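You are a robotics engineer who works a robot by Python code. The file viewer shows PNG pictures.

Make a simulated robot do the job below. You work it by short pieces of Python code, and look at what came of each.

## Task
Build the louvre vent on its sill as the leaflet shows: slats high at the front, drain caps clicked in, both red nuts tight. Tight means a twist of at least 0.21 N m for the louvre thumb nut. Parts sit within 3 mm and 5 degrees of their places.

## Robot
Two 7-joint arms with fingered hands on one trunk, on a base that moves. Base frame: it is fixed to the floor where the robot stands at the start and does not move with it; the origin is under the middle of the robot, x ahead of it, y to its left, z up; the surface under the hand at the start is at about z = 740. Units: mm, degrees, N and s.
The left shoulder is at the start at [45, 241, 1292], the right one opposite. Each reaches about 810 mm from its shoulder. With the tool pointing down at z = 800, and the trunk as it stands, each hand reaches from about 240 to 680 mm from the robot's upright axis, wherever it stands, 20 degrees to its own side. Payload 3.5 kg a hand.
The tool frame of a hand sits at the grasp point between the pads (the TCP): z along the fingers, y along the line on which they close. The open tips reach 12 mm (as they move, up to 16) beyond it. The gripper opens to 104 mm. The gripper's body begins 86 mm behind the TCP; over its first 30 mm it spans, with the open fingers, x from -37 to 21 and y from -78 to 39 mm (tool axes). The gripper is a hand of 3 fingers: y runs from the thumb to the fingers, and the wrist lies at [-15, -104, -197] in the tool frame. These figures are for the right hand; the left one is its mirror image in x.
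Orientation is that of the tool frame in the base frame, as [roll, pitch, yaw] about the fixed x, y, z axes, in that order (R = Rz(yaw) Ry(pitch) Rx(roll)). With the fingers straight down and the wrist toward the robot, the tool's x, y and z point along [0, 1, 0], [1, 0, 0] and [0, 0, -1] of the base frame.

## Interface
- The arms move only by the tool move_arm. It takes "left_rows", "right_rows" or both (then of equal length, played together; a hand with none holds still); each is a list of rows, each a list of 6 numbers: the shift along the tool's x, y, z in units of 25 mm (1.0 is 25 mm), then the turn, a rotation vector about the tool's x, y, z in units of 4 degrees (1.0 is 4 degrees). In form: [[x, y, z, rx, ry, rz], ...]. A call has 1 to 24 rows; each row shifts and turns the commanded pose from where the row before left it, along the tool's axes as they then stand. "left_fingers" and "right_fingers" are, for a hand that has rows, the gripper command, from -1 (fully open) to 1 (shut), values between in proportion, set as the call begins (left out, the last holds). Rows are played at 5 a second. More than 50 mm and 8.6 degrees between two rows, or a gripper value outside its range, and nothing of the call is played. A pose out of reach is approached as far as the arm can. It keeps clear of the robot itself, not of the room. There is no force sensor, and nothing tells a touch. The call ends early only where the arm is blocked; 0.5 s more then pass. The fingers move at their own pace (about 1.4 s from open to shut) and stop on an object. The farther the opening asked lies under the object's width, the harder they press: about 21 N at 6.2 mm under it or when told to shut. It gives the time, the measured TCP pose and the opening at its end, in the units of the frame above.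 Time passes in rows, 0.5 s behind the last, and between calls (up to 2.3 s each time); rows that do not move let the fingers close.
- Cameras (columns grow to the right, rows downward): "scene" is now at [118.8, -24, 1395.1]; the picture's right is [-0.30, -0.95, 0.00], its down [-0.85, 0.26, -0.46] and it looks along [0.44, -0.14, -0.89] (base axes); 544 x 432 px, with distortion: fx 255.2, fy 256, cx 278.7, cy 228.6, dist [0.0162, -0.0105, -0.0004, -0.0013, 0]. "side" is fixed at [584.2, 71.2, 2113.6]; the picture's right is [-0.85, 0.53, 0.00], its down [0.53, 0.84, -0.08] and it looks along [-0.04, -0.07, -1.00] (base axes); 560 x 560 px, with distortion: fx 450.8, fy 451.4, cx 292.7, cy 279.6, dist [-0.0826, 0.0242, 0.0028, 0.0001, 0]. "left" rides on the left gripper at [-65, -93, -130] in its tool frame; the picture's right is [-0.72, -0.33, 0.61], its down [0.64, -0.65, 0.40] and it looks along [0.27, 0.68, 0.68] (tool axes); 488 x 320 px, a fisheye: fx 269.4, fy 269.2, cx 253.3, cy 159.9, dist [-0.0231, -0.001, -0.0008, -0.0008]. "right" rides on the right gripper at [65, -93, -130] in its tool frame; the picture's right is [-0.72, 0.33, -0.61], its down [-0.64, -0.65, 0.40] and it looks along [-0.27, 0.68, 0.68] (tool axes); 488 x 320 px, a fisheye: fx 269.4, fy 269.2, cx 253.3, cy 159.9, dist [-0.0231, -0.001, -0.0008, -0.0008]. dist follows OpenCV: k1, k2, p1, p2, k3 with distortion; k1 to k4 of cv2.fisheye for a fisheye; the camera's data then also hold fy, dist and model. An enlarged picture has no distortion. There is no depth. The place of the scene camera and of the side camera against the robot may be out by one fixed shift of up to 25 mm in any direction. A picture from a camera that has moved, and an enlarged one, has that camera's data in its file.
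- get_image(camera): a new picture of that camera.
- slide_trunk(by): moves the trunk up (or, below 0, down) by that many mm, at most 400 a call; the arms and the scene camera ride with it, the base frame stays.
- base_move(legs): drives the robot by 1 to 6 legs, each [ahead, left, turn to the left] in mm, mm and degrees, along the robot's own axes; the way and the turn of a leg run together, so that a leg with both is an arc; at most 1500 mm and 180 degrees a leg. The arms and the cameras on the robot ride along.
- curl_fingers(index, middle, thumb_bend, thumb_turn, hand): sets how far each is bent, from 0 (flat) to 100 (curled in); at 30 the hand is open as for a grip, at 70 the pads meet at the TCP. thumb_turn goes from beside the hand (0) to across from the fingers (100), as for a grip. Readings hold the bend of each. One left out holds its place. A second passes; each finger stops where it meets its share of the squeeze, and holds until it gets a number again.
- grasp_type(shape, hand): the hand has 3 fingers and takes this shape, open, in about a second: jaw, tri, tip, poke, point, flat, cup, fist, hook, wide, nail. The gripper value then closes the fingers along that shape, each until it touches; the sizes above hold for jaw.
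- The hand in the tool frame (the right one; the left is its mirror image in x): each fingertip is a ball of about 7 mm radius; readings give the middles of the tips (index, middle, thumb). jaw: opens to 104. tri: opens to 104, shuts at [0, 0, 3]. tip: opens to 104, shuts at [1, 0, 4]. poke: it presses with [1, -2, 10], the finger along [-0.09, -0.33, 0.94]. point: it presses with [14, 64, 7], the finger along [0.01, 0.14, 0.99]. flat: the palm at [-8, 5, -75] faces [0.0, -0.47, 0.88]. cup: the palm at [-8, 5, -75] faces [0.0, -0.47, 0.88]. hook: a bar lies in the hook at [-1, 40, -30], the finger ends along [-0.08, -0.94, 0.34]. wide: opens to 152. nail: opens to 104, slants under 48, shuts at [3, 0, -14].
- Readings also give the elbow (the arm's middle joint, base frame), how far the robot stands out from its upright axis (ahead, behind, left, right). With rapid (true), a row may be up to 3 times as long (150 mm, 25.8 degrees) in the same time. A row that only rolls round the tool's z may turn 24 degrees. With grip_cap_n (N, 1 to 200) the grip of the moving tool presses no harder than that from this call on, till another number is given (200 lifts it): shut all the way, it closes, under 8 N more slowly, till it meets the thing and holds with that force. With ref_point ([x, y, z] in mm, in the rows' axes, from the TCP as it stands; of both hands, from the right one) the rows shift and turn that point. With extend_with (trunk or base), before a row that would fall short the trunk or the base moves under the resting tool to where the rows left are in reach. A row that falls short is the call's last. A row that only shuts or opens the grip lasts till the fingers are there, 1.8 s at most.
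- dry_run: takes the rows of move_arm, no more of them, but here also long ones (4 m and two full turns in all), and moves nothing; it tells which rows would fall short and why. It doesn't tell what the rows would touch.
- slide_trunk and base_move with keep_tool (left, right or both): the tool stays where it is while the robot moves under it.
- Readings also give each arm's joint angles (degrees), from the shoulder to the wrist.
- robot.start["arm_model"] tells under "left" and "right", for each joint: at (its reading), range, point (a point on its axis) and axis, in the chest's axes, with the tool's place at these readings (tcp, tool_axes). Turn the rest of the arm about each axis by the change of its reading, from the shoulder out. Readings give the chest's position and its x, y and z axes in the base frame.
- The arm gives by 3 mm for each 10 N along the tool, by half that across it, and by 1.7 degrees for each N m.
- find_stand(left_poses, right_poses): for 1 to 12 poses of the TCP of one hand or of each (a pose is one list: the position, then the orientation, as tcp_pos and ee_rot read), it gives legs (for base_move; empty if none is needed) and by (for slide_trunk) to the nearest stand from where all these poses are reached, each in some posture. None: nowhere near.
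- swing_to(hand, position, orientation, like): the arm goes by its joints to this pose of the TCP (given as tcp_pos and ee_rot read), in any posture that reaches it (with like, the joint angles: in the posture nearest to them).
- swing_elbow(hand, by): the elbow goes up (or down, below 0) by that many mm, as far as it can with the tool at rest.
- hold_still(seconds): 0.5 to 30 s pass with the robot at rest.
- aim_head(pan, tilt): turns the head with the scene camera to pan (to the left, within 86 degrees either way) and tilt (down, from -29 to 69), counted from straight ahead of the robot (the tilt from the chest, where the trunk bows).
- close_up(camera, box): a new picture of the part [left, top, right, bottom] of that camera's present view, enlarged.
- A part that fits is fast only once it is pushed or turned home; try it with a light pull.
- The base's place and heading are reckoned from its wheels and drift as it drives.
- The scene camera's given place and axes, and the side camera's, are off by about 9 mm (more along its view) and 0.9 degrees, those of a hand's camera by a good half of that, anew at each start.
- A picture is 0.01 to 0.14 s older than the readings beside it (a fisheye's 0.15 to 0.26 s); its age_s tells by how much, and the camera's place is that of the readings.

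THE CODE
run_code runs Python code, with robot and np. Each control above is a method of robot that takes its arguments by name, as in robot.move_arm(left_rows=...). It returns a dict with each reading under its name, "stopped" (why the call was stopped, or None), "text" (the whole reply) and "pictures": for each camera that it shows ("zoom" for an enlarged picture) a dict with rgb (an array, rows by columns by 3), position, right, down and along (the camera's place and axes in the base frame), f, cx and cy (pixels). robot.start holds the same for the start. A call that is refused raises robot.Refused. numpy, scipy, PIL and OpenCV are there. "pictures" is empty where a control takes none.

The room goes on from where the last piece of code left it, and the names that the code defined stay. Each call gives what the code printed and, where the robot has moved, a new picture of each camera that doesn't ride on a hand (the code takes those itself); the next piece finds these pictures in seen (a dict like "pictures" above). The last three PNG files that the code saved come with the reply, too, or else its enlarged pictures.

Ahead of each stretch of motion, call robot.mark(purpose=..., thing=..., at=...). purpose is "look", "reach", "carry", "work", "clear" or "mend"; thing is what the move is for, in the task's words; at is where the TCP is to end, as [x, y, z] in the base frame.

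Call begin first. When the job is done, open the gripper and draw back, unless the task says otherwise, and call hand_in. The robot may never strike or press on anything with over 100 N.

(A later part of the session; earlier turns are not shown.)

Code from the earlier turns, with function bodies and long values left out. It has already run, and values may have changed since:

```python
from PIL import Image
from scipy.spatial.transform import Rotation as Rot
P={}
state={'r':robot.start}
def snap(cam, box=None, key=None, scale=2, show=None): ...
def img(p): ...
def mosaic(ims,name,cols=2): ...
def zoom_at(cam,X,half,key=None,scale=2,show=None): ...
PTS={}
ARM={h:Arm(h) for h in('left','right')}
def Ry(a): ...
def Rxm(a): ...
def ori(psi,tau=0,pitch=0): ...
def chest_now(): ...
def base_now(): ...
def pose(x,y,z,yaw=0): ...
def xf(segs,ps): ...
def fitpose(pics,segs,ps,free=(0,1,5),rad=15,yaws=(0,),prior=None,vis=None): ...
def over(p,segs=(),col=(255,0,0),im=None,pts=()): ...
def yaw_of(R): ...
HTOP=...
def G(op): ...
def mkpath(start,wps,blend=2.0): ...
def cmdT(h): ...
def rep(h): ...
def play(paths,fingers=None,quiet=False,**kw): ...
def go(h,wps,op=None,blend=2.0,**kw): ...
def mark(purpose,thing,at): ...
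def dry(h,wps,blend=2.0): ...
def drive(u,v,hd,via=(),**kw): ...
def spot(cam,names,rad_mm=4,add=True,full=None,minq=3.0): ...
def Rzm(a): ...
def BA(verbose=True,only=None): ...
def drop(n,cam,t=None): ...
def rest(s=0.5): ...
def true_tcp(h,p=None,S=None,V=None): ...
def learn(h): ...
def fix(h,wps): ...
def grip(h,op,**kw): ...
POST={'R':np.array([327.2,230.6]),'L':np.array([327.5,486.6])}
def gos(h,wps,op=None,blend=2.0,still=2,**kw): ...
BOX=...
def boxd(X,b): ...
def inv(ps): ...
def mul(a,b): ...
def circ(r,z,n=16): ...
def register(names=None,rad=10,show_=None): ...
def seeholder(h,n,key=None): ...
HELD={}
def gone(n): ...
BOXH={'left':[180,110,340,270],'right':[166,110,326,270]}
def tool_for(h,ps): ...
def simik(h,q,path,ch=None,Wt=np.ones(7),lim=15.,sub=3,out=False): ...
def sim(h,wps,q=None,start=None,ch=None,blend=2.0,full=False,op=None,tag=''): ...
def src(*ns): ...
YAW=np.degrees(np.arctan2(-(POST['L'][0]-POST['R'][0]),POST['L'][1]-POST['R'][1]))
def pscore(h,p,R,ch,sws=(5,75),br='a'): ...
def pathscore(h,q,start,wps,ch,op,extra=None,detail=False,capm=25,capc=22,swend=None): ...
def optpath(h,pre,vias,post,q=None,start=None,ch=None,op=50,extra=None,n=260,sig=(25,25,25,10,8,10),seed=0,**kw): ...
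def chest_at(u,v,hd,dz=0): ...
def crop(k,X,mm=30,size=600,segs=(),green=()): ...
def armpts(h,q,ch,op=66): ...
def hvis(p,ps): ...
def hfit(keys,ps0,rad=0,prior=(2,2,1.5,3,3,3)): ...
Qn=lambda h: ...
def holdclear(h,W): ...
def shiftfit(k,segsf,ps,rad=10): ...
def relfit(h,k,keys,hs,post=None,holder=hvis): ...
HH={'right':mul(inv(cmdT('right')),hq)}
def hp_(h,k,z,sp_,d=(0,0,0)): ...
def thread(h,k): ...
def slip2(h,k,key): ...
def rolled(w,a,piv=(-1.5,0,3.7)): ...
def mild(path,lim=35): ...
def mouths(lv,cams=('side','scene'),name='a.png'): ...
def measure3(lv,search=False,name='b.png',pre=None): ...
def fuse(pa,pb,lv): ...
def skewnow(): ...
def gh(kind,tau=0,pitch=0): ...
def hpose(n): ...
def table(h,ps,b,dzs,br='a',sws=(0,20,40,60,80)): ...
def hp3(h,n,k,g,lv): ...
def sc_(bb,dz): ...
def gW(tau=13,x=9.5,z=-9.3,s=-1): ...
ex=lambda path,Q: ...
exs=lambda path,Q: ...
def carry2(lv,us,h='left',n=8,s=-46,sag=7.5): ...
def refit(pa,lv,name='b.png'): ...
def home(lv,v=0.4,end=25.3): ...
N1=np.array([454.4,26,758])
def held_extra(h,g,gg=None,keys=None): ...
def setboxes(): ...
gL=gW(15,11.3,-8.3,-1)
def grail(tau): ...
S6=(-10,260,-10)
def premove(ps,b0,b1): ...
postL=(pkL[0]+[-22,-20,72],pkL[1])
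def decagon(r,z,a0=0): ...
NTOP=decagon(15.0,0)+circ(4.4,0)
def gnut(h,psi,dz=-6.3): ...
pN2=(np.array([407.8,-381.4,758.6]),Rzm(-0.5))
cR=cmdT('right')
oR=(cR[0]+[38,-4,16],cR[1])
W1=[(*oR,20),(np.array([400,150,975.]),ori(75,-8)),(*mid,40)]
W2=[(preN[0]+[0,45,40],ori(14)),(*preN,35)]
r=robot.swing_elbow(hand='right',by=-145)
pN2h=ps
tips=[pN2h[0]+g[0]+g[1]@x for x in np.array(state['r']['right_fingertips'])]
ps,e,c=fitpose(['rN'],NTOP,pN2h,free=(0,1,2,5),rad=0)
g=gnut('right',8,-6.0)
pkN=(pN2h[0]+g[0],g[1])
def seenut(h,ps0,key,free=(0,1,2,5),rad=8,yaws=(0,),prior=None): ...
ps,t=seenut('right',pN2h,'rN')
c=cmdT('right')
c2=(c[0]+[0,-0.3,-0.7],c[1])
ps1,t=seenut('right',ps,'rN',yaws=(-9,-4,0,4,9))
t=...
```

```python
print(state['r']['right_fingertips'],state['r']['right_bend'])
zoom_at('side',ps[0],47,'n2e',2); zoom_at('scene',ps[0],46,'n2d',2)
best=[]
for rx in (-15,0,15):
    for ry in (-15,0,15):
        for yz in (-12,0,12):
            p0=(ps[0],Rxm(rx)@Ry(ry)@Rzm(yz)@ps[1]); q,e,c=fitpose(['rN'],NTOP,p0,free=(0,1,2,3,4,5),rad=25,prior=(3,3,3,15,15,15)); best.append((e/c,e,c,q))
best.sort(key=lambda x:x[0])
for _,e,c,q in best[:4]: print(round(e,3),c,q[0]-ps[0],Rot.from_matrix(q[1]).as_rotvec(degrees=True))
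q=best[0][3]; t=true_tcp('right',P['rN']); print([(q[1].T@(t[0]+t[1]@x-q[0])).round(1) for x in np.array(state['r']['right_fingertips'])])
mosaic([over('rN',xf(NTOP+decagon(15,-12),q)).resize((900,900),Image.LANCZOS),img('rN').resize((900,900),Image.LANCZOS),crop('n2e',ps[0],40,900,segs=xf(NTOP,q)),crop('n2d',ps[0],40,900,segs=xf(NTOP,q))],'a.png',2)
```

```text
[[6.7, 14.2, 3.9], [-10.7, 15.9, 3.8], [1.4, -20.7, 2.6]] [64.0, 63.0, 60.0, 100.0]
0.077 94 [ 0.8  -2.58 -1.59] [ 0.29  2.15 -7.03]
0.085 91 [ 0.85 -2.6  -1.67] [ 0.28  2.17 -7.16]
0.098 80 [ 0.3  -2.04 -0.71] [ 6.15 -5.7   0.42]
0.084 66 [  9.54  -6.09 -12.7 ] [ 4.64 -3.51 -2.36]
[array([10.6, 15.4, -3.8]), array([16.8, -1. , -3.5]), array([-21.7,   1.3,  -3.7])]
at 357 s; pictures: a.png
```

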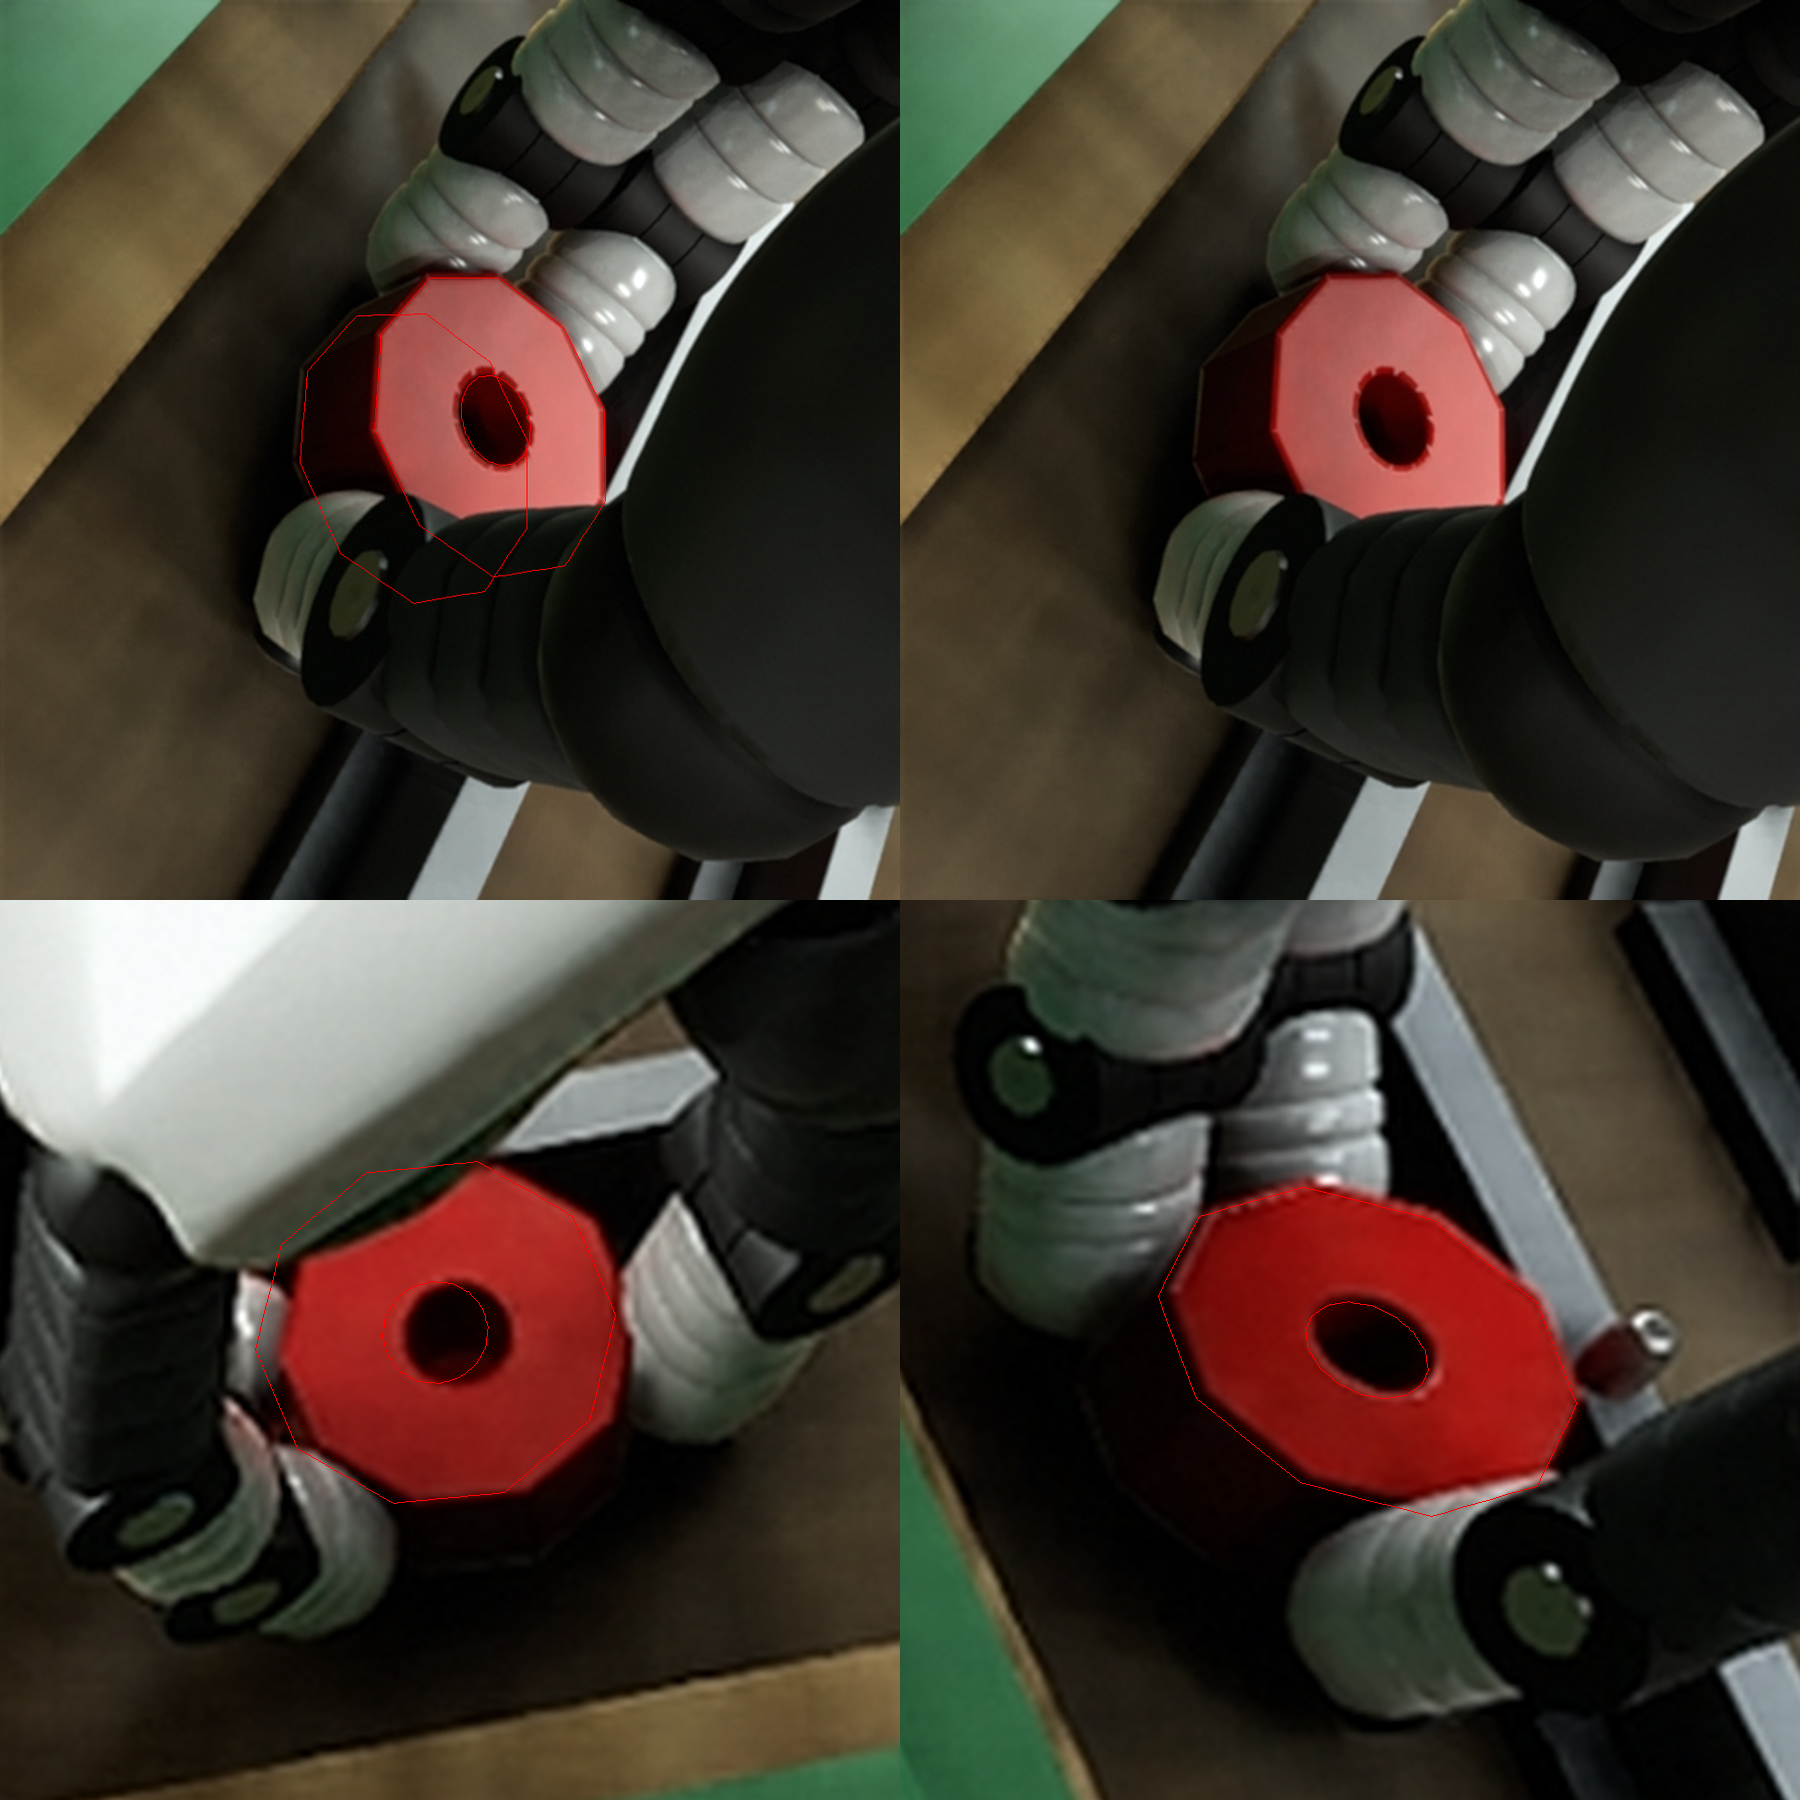

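```python
HELD['right']=mul(inv(true_tcp('right',P['rN'])),(q[0]+[-0.8,0.9,1.2],Rzm(-7)))
mark('carry','red nut',(354,-70,1000))
gos('right',[(c2[0]+[0,1.5,14],c2[1],8),(c2[0]+[0,8,45],c2[1],20)],still=1,blend=1.5)
ps2,t=seenut('right',mul(true_tcp('right'),HELD['right']),'rN2',free=(0,1,2,3,4,5),prior=(2,2,1,3,3,5),yaws=(-6,0,6),rad=12); HELD['right']=mul(inv(t),ps2); print(HELD['right'][0],state['r']['right_fingertips'])
zoom_at('scene',ps2[0],46,'n2d',2)
mosaic([over('rN2',xf(NTOP+decagon(15,-12),ps2)).resize((800,800),Image.LANCZOS),crop('n2d',ps2[0],45,800,segs=xf(NTOP,ps2))],'a.png',2)
# how far each hand can turn a nut on a post, by stand
def turnrange(h,k,ch,z=1008,mm=12):
    psis=np.arange(-200,201,20); ok=[pscore(h,np.r_[POST[k],z],ori(p),ch,(-10,110),'a')>=mm for p in psis]; best=(0,None)
    i=0
    while i<len(ok):
        j=i
        while j<len(ok) and ok[j]: j+=1
        if j-i>best[0]: best=(j-i,(int(psis[i]),int(psis[j-1])))
        i=j+1
    return best[1]
for bb in ((-10,260,-10),(-100,230,0),(-160,230,5),(-220,230,5),(-100,260,20),(-60,260,30)):
    for dz in (-20,80,180):
        ch_=chest_at(*bb,dz); print(bb,dz,'R on R',turnrange('right','R',ch_),'R on L',turnrange('right','L',ch_),'L on L',turnrange('left','L',ch_),'N1',round(pscore('right',N1,ori(0),ch_,(0,80))))
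```

```text
right t=358.7 tcp [ 408.14 -372.01  800.  ] off cmd [-1.27  0.02  0.49] [ 0.19  0.17 -0.12] open 18.6 q [-2, 45, 21, 67, 67, -50, -38] elbow [  60. -286. 1060.] chest z 1270.9
right nut [ 407.29 -376.08  801.39] moved [-0.9   0.43 -0.09] [ 3.77 -0.    1.22] 0.15 88 tips [array([13.8, 12.9, -4.9]), array([17.5, -3.7, -4.8]), array([-20.5,   3.2,  -3.6])]
[-4.61 -0.89 -1.01] [[6.2, 14.6, 3.9], [-10.7, 15.9, 3.8], [1.4, -20.7, 2.6]]
(-10, 260, -10) -20 R on R (0, 180) R on L None L on L (-200, -100) N1 52
(-10, 260, -10) 80 R on R (-20, 180) R on L None L on L (-200, -60) N1 30
(-10, 260, -10) 180 R on R (-60, 160) R on L None L on L (-200, 80) N1 -50
(-100, 230, 0) -20 R on R (-20, 180) R on L None L on L (-180, -20) N1 49
(-100, 230, 0) 80 R on R (-40, 160) R on L None L on L (-180, 80) N1 -50
(-100, 230, 0) 180 R on R (-60, 120) R on L None L on L (-160, 100) N1 -50
(-160, 230, 5) -20 R on R (-20, 160) R on L None L on L (-140, 60) N1 43
(-160, 230, 5) 80 R on R (-80, 140) R on L None L on L (-120, 120) N1 -50
(-160, 230, 5) 180 R on R (-40, 100) R on L None L on L (-80, 100) N1 -50
(-220, 230, 5) -20 R on R (-40, 120) R on L None L on L (-100, 80) N1 -50
(-220, 230, 5) 80 R on R (-60, 100) R on L None L on L (-80, 100) N1 -50
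(-220, 230, 5) 180 R on R (-20, 60) R on L None L on L (-40, 60) N1 -50
(-100, 260, 20) -20 R on R (80, 200) R on L (0, 140) L on L (-140, 60) N1 53
(-100, 260, 20) 80 R on R (-40, 200) R on L (0, 120) L on L (-120, 100) N1 34
(-100, 260, 20) 180 R on R (-60, 200) R on L (20, 100) L on L (-80, 80) N1 -50
(-60, 260, 30) -20 R on R (-200, -120) R on L (20, 200) L on L (-140, 40) N1 41
(-60, 260, 30) 80 R on R (80, 200) R on L (-20, 180) L on L (-120, 80) N1 35
(-60, 260, 30) 180 R on R (-40, 200) R on L (-20, 140) L on L (-80, 80) N1 -50
at 359 s; pictures: scene, side, a.png
```

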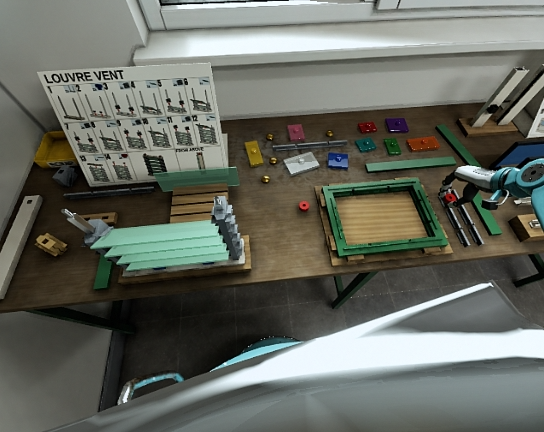

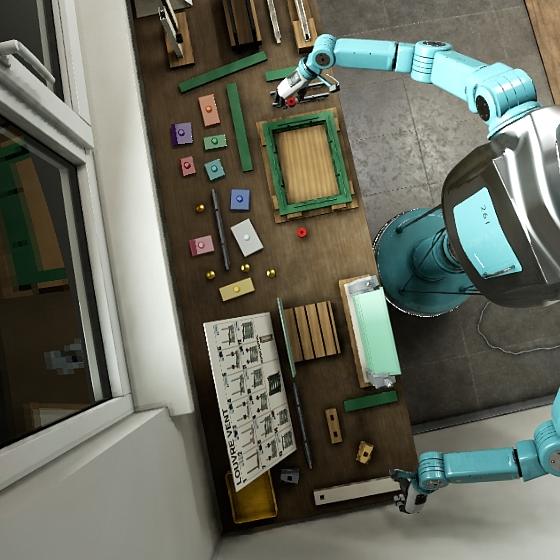

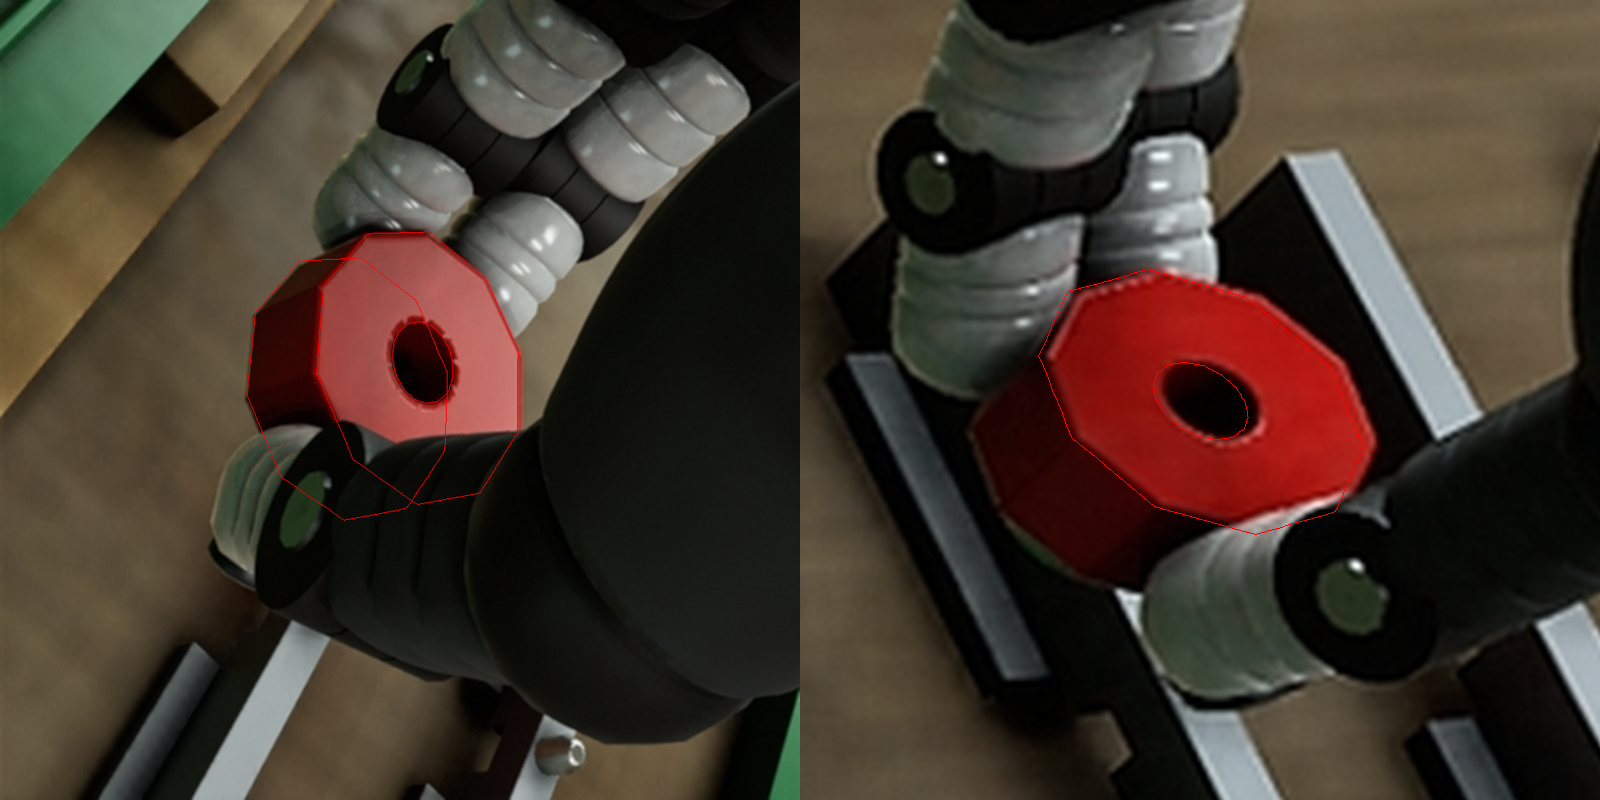

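```python
parkR=(np.array([370,-70,985.]),ori(55))
WR=[(np.array([400,-320,880.]),ori(16)),(*parkR,40)]; qe=sim('right',WR,op=22)
# the sweep of both arms during the base move
b=base_now(); qL=np.array(state['r']['left_joint angles']); worst={}
for a in np.linspace(0,1,11):
    ch_=chest_at(*(b+(np.array(S6)-b)*a),-21)
    for h,q in (('left',qL),('right',qe)):
        A=armpts(h,q,ch_,38); d={k:(boxd(A[:,:3],bx)-A[:,3]).min() for k,bx in BOX.items()}; d.update({'post'+k:(boxd(A[:,:3],((POST[k][0]-6,POST[k][1]-6,769),(POST[k][0]+6,POST[k][1]+6,1012)))-A[:,3]).min() for k in POST})
        for k,v in d.items():
            if v<70: worst[h,k]=min(worst.get((h,k),99),round(v))
print(worst, state['r']['stands out'])
go('right',WR)
# while standing: the head rail under the left hand's camera
zoom_at('left',(426,820,755),150,'rl0',2); zoom_at('left',PTS['rF'],55,'rl1',2); zoom_at('left',PTS['rN'],70,'rl2',2)
mosaic([img(k).resize((600,600)) for k in('rl0','rl1','rl2')],'a.png',3)
```

```text
right 11 rows; margin 21 (j4) min|q6| 51 err 0.0 {'frame': 19} q [6, 54, 1, 123, 71, -76, -17] elbow [  97. -306. 1095.]
{('left', 'wall'): 42, ('left', 'leaf0'): 53, ('left', 'leaf1'): 30, ('left', 'leaf2'): 49} [544.0, 240.0, 624.0, 670.0]
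right t=361.3 tcp [368.51 -69.88 985.6 ] off cmd [-1.49  0.12  0.6 ] [ 0.02 -0.14 -0.14] open 19.5 q [6, 54, 2, 123, 71, -75, -17] elbow [  98. -306. 1095.] chest z 1270.9
at 361 s; pictures: scene, side, a.png
```

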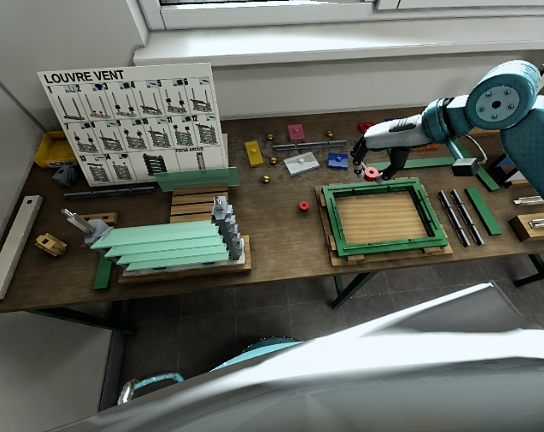

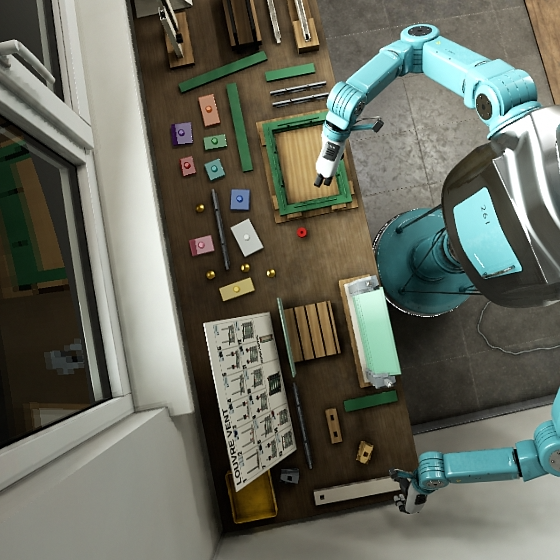

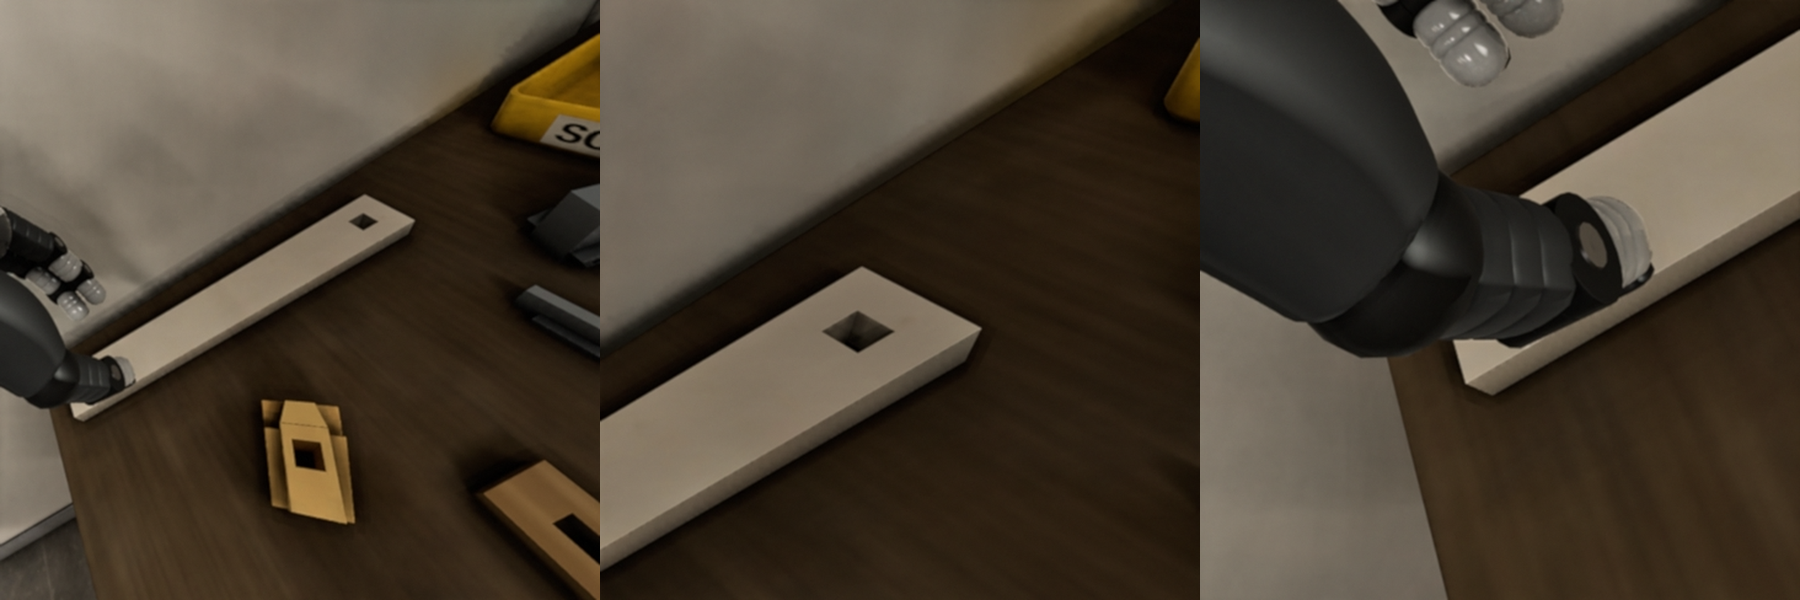

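```python
mark('reach','holder',postL[0])
drive(*S6); rest(0.5)
for h in ARM: rep(h)
register(['bFR','bNR','sgNR','Ht','sgNL','rN','rF','H10'],rad=14,show_='a.png')
for h in ARM: rep(h)
```

```text
legs [[63.3, 102.1, -20.2]] stopped None base [ -9.87 257.81  -9.74] stand 6
left t=363.8 tcp [599.2  718.34 849.2 ] off cmd [ 0.34  0.23 -0.1 ] [0. 0. 0.] open 37.8 q [48, 59, -65, 70, 30, -59, 113] elbow [ 250.  708. 1150.] chest z 1271.5
right t=363.8 tcp [ 324.89 -107.92  984.4 ] off cmd [0.25 0.2  0.  ] [0. 0. 0.] open 19.9 q [6, 54, 2, 123, 71, -75, -16] elbow [ -14. -233. 1095.] chest z 1271.5
scene {'bFR': ([-0.8, -3.9], np.float64(27.5), 'ok'), 'bNR': ([12.0, 10.5], np.float64(16.0), 'ok'), 'sgNR': ([-0.2, -3.6], np.float64(12.8), 'ok')}
scene {'sgNL': ([0.5, -0.3], np.float64(15.6), 'ok')}
stand 6 [-1.32  5.86  0.06]
('scene', 363.8) [-0.    0.    0.48  0.01 -0.08 -0.  ]
rms 8.41 [('bFR', ('scene', 363.8), 2.7), ('bNR', ('scene', 363.8), 16.6)]
base [-12.21 261.82  -9.98]
left t=363.8 tcp [598.68 719.5  849.2 ] off cmd [ 0.34  0.23 -0.1 ] [0. 0. 0.] open 37.8 q [48, 59, -65, 70, 30, -59, 113] elbow [ 250.  710. 1150.] chest z 1271.5
right t=363.8 tcp [ 320.88 -105.58  984.4 ] off cmd [0.25 0.2  0.  ] [0. 0. 0.] open 19.9 q [6, 54, 2, 123, 71, -75, -16] elbow [ -18. -229. 1095.] chest z 1271.5
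at 364 s; pictures: scene, side, a.png
```

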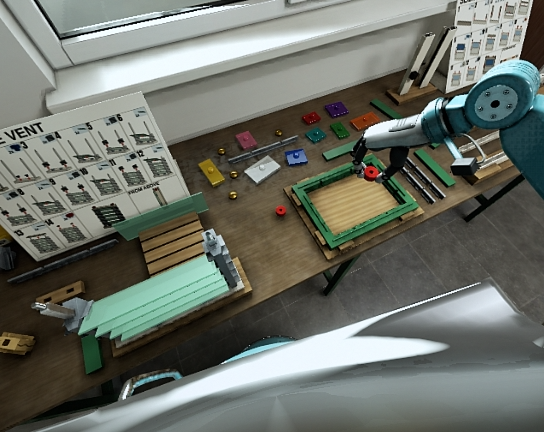

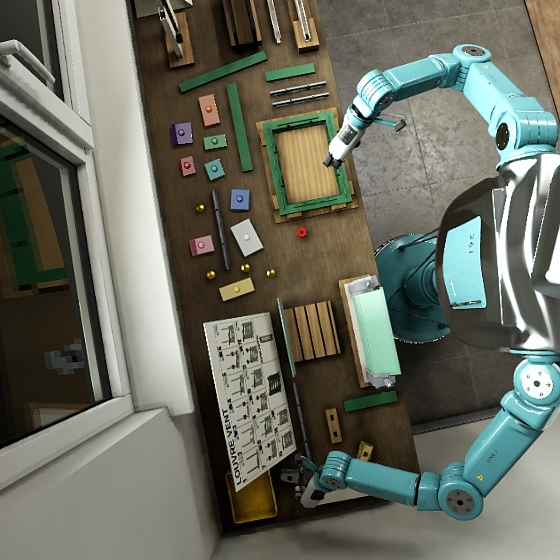

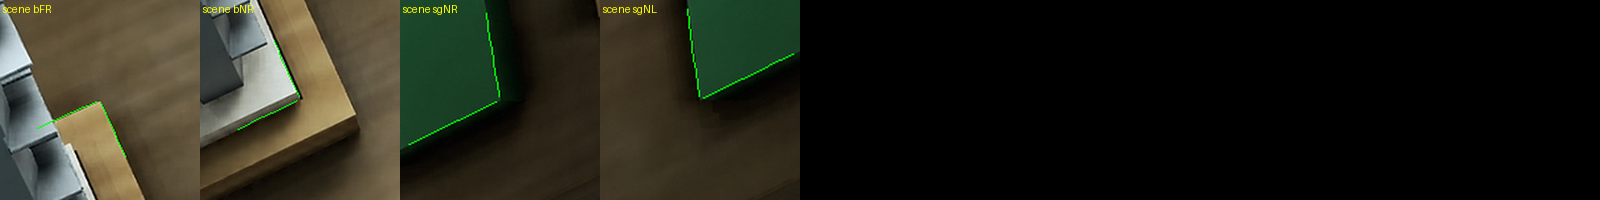

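```python
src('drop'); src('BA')
drop('bNR',('scene',state['r']['time_s'])); BA(only=[('scene',state['r']['time_s'])])
o,ims=spot('scene',['bNR'],rad_mm=3,minq=8); o,i2=spot('left',['H10','rF'],rad_mm=6)
BA(only=[('scene',state['r']['time_s']),('left',state['r']['time_s'])]); print(base_now()); mosaic(ims+i2,'a.png',4)
psL=seeholder('left','H10'); learn('left'); over('leftH',xf(HTOP,psL)).resize((700,700)).save('b.png')
```

```text
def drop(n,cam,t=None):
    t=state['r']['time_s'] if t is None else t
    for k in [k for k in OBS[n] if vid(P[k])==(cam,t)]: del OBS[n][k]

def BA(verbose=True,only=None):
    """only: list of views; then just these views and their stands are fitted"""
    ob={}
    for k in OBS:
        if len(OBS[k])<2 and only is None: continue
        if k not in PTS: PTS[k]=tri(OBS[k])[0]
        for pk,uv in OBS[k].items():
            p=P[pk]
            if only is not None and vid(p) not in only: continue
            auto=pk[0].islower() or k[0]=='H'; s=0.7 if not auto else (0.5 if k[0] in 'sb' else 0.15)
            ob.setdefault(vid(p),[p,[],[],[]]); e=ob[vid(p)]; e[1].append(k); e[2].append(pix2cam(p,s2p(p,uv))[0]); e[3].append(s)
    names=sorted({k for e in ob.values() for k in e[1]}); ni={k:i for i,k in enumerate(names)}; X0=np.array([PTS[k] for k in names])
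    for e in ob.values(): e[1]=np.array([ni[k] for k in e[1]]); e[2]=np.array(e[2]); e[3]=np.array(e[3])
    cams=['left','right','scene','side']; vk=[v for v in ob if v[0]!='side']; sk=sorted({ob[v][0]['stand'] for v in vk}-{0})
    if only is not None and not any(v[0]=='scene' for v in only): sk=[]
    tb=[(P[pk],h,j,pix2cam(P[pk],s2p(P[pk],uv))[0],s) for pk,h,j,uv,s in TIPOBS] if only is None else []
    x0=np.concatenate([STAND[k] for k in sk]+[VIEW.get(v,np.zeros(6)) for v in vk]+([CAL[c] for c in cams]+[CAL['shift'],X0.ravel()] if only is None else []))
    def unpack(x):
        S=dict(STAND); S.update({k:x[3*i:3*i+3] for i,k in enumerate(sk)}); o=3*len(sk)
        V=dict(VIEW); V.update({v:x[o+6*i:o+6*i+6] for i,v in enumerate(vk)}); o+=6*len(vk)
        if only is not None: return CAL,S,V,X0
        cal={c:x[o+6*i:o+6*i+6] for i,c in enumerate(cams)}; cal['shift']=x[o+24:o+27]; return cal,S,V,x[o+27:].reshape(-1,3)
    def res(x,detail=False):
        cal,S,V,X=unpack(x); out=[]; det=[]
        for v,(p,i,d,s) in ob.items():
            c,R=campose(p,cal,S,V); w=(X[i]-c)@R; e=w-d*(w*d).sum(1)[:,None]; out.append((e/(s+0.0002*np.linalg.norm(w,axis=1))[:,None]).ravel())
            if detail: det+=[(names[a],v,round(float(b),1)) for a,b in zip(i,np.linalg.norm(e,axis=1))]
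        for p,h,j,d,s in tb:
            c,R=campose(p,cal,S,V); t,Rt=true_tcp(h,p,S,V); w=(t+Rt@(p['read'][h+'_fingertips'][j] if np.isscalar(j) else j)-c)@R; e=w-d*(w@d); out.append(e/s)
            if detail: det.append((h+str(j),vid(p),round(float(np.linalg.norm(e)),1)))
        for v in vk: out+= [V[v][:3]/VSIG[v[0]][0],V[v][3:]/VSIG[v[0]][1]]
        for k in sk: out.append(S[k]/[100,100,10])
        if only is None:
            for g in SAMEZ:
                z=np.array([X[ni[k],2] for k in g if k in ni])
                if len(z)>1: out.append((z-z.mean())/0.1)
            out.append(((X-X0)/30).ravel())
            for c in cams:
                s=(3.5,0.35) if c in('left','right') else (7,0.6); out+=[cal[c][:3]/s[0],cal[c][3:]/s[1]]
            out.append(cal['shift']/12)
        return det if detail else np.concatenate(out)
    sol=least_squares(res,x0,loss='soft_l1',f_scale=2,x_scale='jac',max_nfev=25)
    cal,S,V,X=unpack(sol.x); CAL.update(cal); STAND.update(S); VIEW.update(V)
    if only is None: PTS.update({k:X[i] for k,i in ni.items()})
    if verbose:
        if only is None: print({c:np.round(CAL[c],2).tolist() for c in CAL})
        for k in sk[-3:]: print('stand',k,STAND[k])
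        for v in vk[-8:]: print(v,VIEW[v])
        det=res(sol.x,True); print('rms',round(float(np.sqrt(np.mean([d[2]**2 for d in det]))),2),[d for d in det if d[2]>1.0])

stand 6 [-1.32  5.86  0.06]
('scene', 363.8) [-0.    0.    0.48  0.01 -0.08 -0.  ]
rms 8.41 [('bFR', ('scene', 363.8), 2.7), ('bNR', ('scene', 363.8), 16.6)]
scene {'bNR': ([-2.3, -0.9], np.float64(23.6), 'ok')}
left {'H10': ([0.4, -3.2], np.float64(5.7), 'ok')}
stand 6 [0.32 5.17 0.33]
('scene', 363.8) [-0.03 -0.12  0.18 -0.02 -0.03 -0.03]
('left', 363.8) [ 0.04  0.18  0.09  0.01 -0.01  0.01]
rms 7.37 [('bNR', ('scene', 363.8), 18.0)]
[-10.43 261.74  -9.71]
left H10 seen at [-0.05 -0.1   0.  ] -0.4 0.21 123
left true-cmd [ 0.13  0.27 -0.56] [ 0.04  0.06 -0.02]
at 364 s; pictures: a.png, b.png
```

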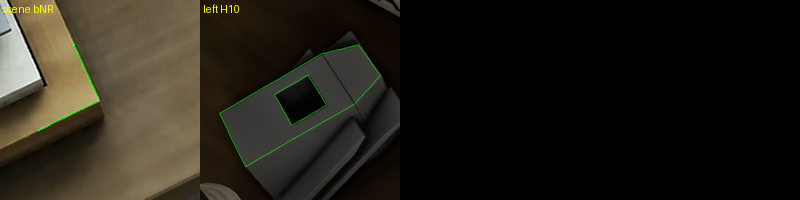

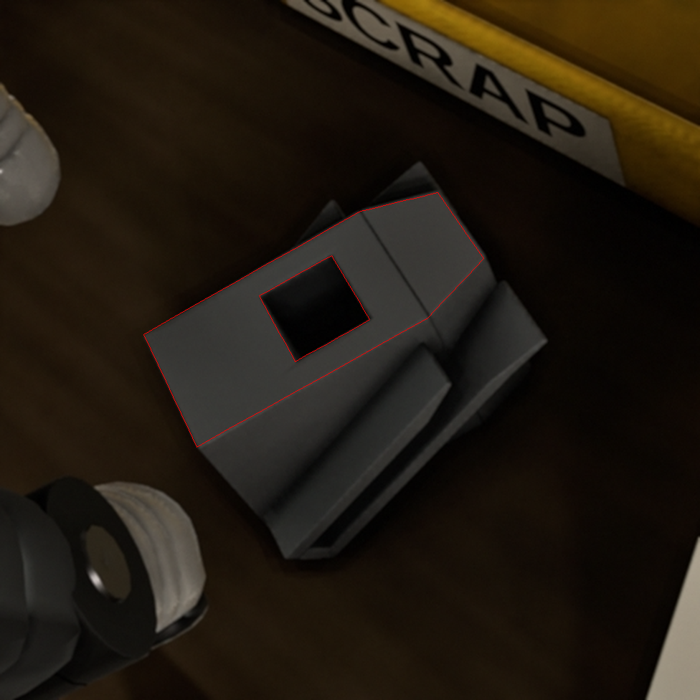

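```python
drop('bNR','scene'); spot('scene',['bNR'],rad_mm=3,minq=8); BA(only=[('scene',state['r']['time_s']),('left',state['r']['time_s'])]); print(base_now())
psL=seeholder('left','H10'); learn('left')
pkL=mul(psL,gL); wL=fix('left',[(pkL[0]+[-2,-1,30],pkL[1],22),(pkL[0]+[0,0,18],pkL[1],15),(*pkL,10)]); state['skip']=['H10']; qe=sim('left',wL,op=38); state['skip']=[]
mark('reach','holder',pkL[0]); gos('left',wL,still=1,blend=1.5)
p=snap('left',BOXH['left'],'leftG0',2); psL2=hfit(['leftG0'],psL,6); T_=mul(inv(psL2),true_tcp('left',p)); tips=[(T_[0]+T_[1]@x).round(1) for x in np.array(state['r']['left_fingertips'])]; print(tips)
if np.linalg.norm(tips[2]-[11.5,26.5,-7.6])<3:
    grip('left',0,grip_cap_n=11)
    p=snap('left',BOXH['left'],'leftG',2); ps=hfit(['leftG'],psL2,10,prior=(2,2,1.5,1.5,1.5,3)); HELD['left']=mul(inv(true_tcp('left',p)),ps); gone('H10'); T_=inv(HELD['left'])
    print('tips',[(T_[0]+T_[1]@x).round(1) for x in np.array(state['r']['left_fingertips'])]); over('leftG',xf(HTOP,ps)).resize((700,700)).save('a.png')
```

```text
scene {'bNR': ([-0.6, -0.3], np.float64(24.0), 'ok')}
stand 6 [0.93 4.28 0.42]
('scene', 363.8) [ 0.08  0.02 -0.02 -0.   -0.02 -0.  ]
('left', 363.8) [-0.13 -0.03 -0.06 -0.    0.01 -0.  ]
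rms 0.2 []
[ -9.55 261.12  -9.62]
left H10 seen at [-0.04 -0.08  0.  ] -0.1 0.23 129
left true-cmd [ 0.04  0.01 -0.72] [ 0.01  0.07 -0.03]
 left 7 rows; margin 35 (j4) min|q6| 42 err 0.0 {'leaf1': 25} q [50, 43, -67, 37, 31, -42, 104] elbow [ 286.  641. 1110.]
left t=365.4 tcp [624.53 737.38 776.7 ] off cmd [ 0.25 -0.81 -0.99] [ 0.18  0.22 -0.17] open 37.8 q [50, 42, -65, 37, 30, -42, 104] elbow [ 287.  640. 1109.] chest z 1271.5
['leftG0'] shift [ 0.01 -1.01 -1.75] turn [ 0.9  -0.17  0.25] 0.09 195
[array([  5.5, -26.5,  -5.8]), array([ 22.1, -25.8, -10. ]), array([11.4, 26.6, -6.3])]
left t=366.7 tcp [624.55 737.6  776.2 ] off cmd [ 0.27 -0.58 -1.49] [ 0.18  0.22 -0.17] open 19.7 q [50, 42, -65, 36, 30, -42, 103] elbow [ 288.  637. 1110.] chest z 1271.5
['leftG'] shift [-0.81 -3.24  0.91] turn [-0.07 -0.04  0.57] 0.16 195
tips [array([  6.2, -18.9,  -7.5]), array([ 22.7, -19.6, -10.7]), array([13.5, 13.9, -6.9])]
at 367 s; pictures: scene, side, a.png
```

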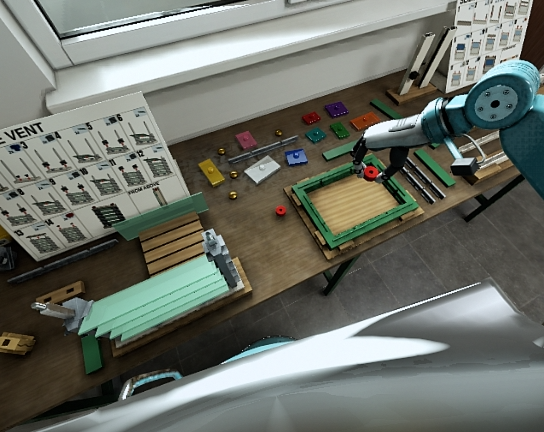

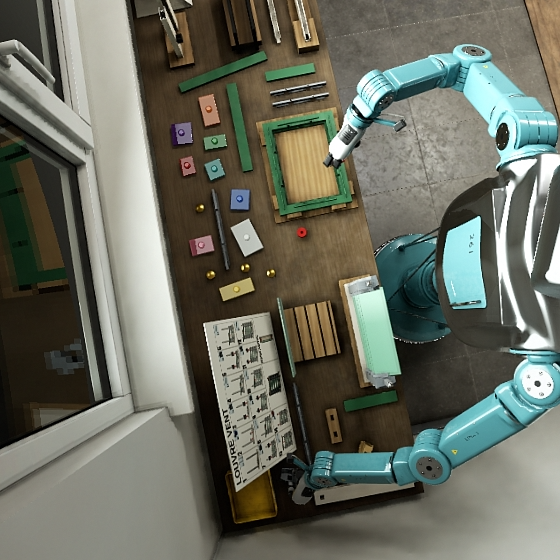

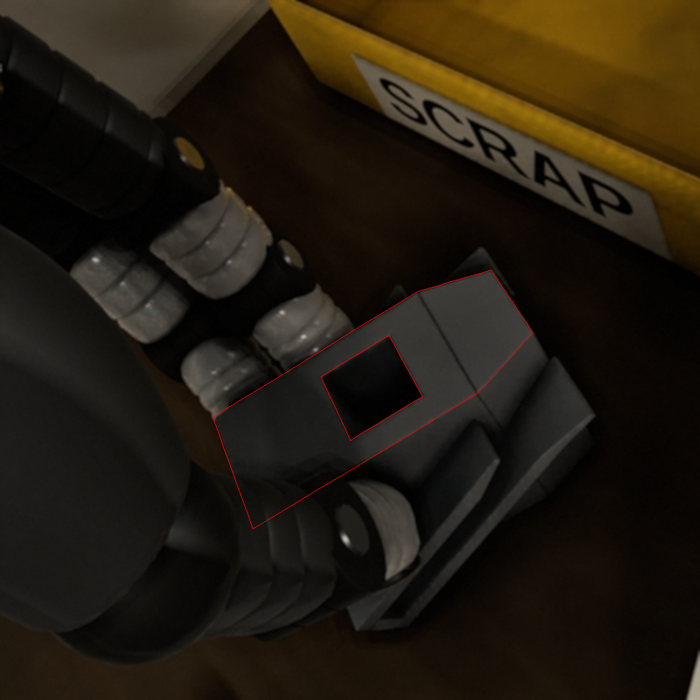

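```python
ch=chest_now(); qL=np.array(state['r']['left_joint angles']); cL=cmdT('left')
HELD['left']=mul(inv(true_tcp('left')),(ps[0]+[0.6,2.2,-0.3],ps[1]))
lpL=tool_for('left',pose(*POST['L'],1068,YAW)); exL=held_extra('left',inv(HELD['left']))
pre_=[(cL[0]+[-3,0,50],cL[1],25)]
for v in ([(530,670,940,25,8,12),(410,545,1080,-55,-15,10)],[(520,650,960,15,0,15),(400,530,1085,-62,-25,12)]):
    W=pre_+[(np.array(x[:3],float),ori(*x[3:])) for x in v]+[(*lpL,25)]; print(pathscore('left',qL,cL,W,ch,22,exL,True))
WL,qe=optpath('left',pre_,[(530,670,940,25,8,12),(410,545,1080,-55,-15,10)],[(*lpL,25)],q=qL,start=cL,ch=ch,op=22,extra=exL,n=260,sig=(12,12,12,6,5,6))
HH['left']=HELD['left']; sim('left',WL+[hp_('left','L',937.4,14)],op=22)
```

```text
(np.float64(55.38322256174834), {'m': 1, 'q6': 3, 'post': 131, 'torso': 298, 'wall': 33, 'hand': 29, 'err': 0, 'rows': 25, 'jump': 12, 'extra': 16}, array([-23.32, 145.57, -10.27, 119.21,  10.47,  47.04,  72.58]))
(np.float64(61.544198842665246), {'m': 1, 'q6': 2, 'post': 131, 'torso': 275, 'wall': 33, 'hand': 29, 'err': 0, 'rows': 26, 'jump': 12, 'extra': 13}, array([-23.14, 144.72,  -9.8 , 119.21,   9.15,  46.89,  73.82]))
left score 8.0 {'m': 25, 'q6': 44, 'post': 131, 'torso': 299, 'wall': 35, 'hand': 29, 'err': 0, 'rows': 24, 'jump': 12, 'extra': 22} vias [[550, 696, 896, 40, 2, 2], [396, 539, 1063, -42, 19, -9]] q [62, 81, -58, 119, 121, -76, -44] 232
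 left 31 rows; margin 25 (j4) min|q6| 44 err 0.0 {'leaf1': 28, 'postL': 3, 'louvre': 10, 'stackL': 21} q [53, 78, -64, 115, 114, -66, -52] elbow [ 199.  763. 1221.]
at 367 s; pictures: none, as the robot has not moved
```

```python
dry('left',WL); path=mkpath(cL,WL); Q=simik('left',qL,path,out=True)
mark('carry','holder',lpL[0])
play({'left':path[:9]}); print('predicted',Q[8][0].round())
qn=np.array(state['r']['left_joint angles']); Q2=simik('left',qn,path[9:],out=True); m6=min(abs(x[0][5]) for x in Q2); print(m6,Q2[-1][0].round(),max(x[2][1] for x in Q2))
if m6>28 and state['r']['left_opening']>14:
    play({'left':path[9:]+[path[-1]]*2})
    p=snap('left',BOXH['left'],'leftG2',2); t0=true_tcp('left',p); hL=hfit(['leftG2'],mul(t0,HELD['left']),18,prior=(3,3,2,4,4,4)); HELD['left']=mul(inv(t0),hL)
    zoom_at('left',hL[0]-[0,0,45],52,'yL2',2); zoom_at('side',hL[0]-[0,0,45],47,'yL3',2); zoom_at('right',hL[0]-[0,0,45],41,'yL4',2); zoom_at('scene',hL[0]-[0,0,45],46,'yL',2)
    mosaic([crop(k,hL[0]-[0,0,40],65,600,segs=xf(hvis(P[k],hL),hL)) if k!='yL' else img(k).resize((600,480)) for k in('yL2','yL3','yL4','yL')],'a.png',2)
```

```text
24 rows: every row is in reach
left fingertips at the last pose, as now bent (base frame): [[475.0, 318.0, 1061.0], [491.0, 311.0, 1057.0], [493.0, 346.0, 1062.0]]
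left t=369.0 tcp [515.44 659.97 931.6 ] off cmd [-0.12 -0.89 -1.59] [ 0.16 -0.17 -0.02] open 17.1 q [50, 82, -68, 105, 44, -52, 74] elbow [ 181.  769. 1230.] chest z 1271.9
predicted [ 50.  82. -68. 105.  45. -52.  74.]
44.67370823015109 [ 62.  81. -58. 119. 121. -76. -44.] 785.340968771624
left t=372.5 tcp [ 341.07  483.33 1063.6 ] off cmd [ 0.82 -1.39  0.2 ] [ 0.02  0.21 -0.11] open 16.9 q [58, 80, -54, 119, 120, -76, -43] elbow [ 197.  765. 1241.] chest z 1271.9
['leftG2'] shift [-0.54 -1.22 -0.62] turn [2.53 0.09 1.01] 0.08 197
at 373 s; pictures: scene, side, a.png
```

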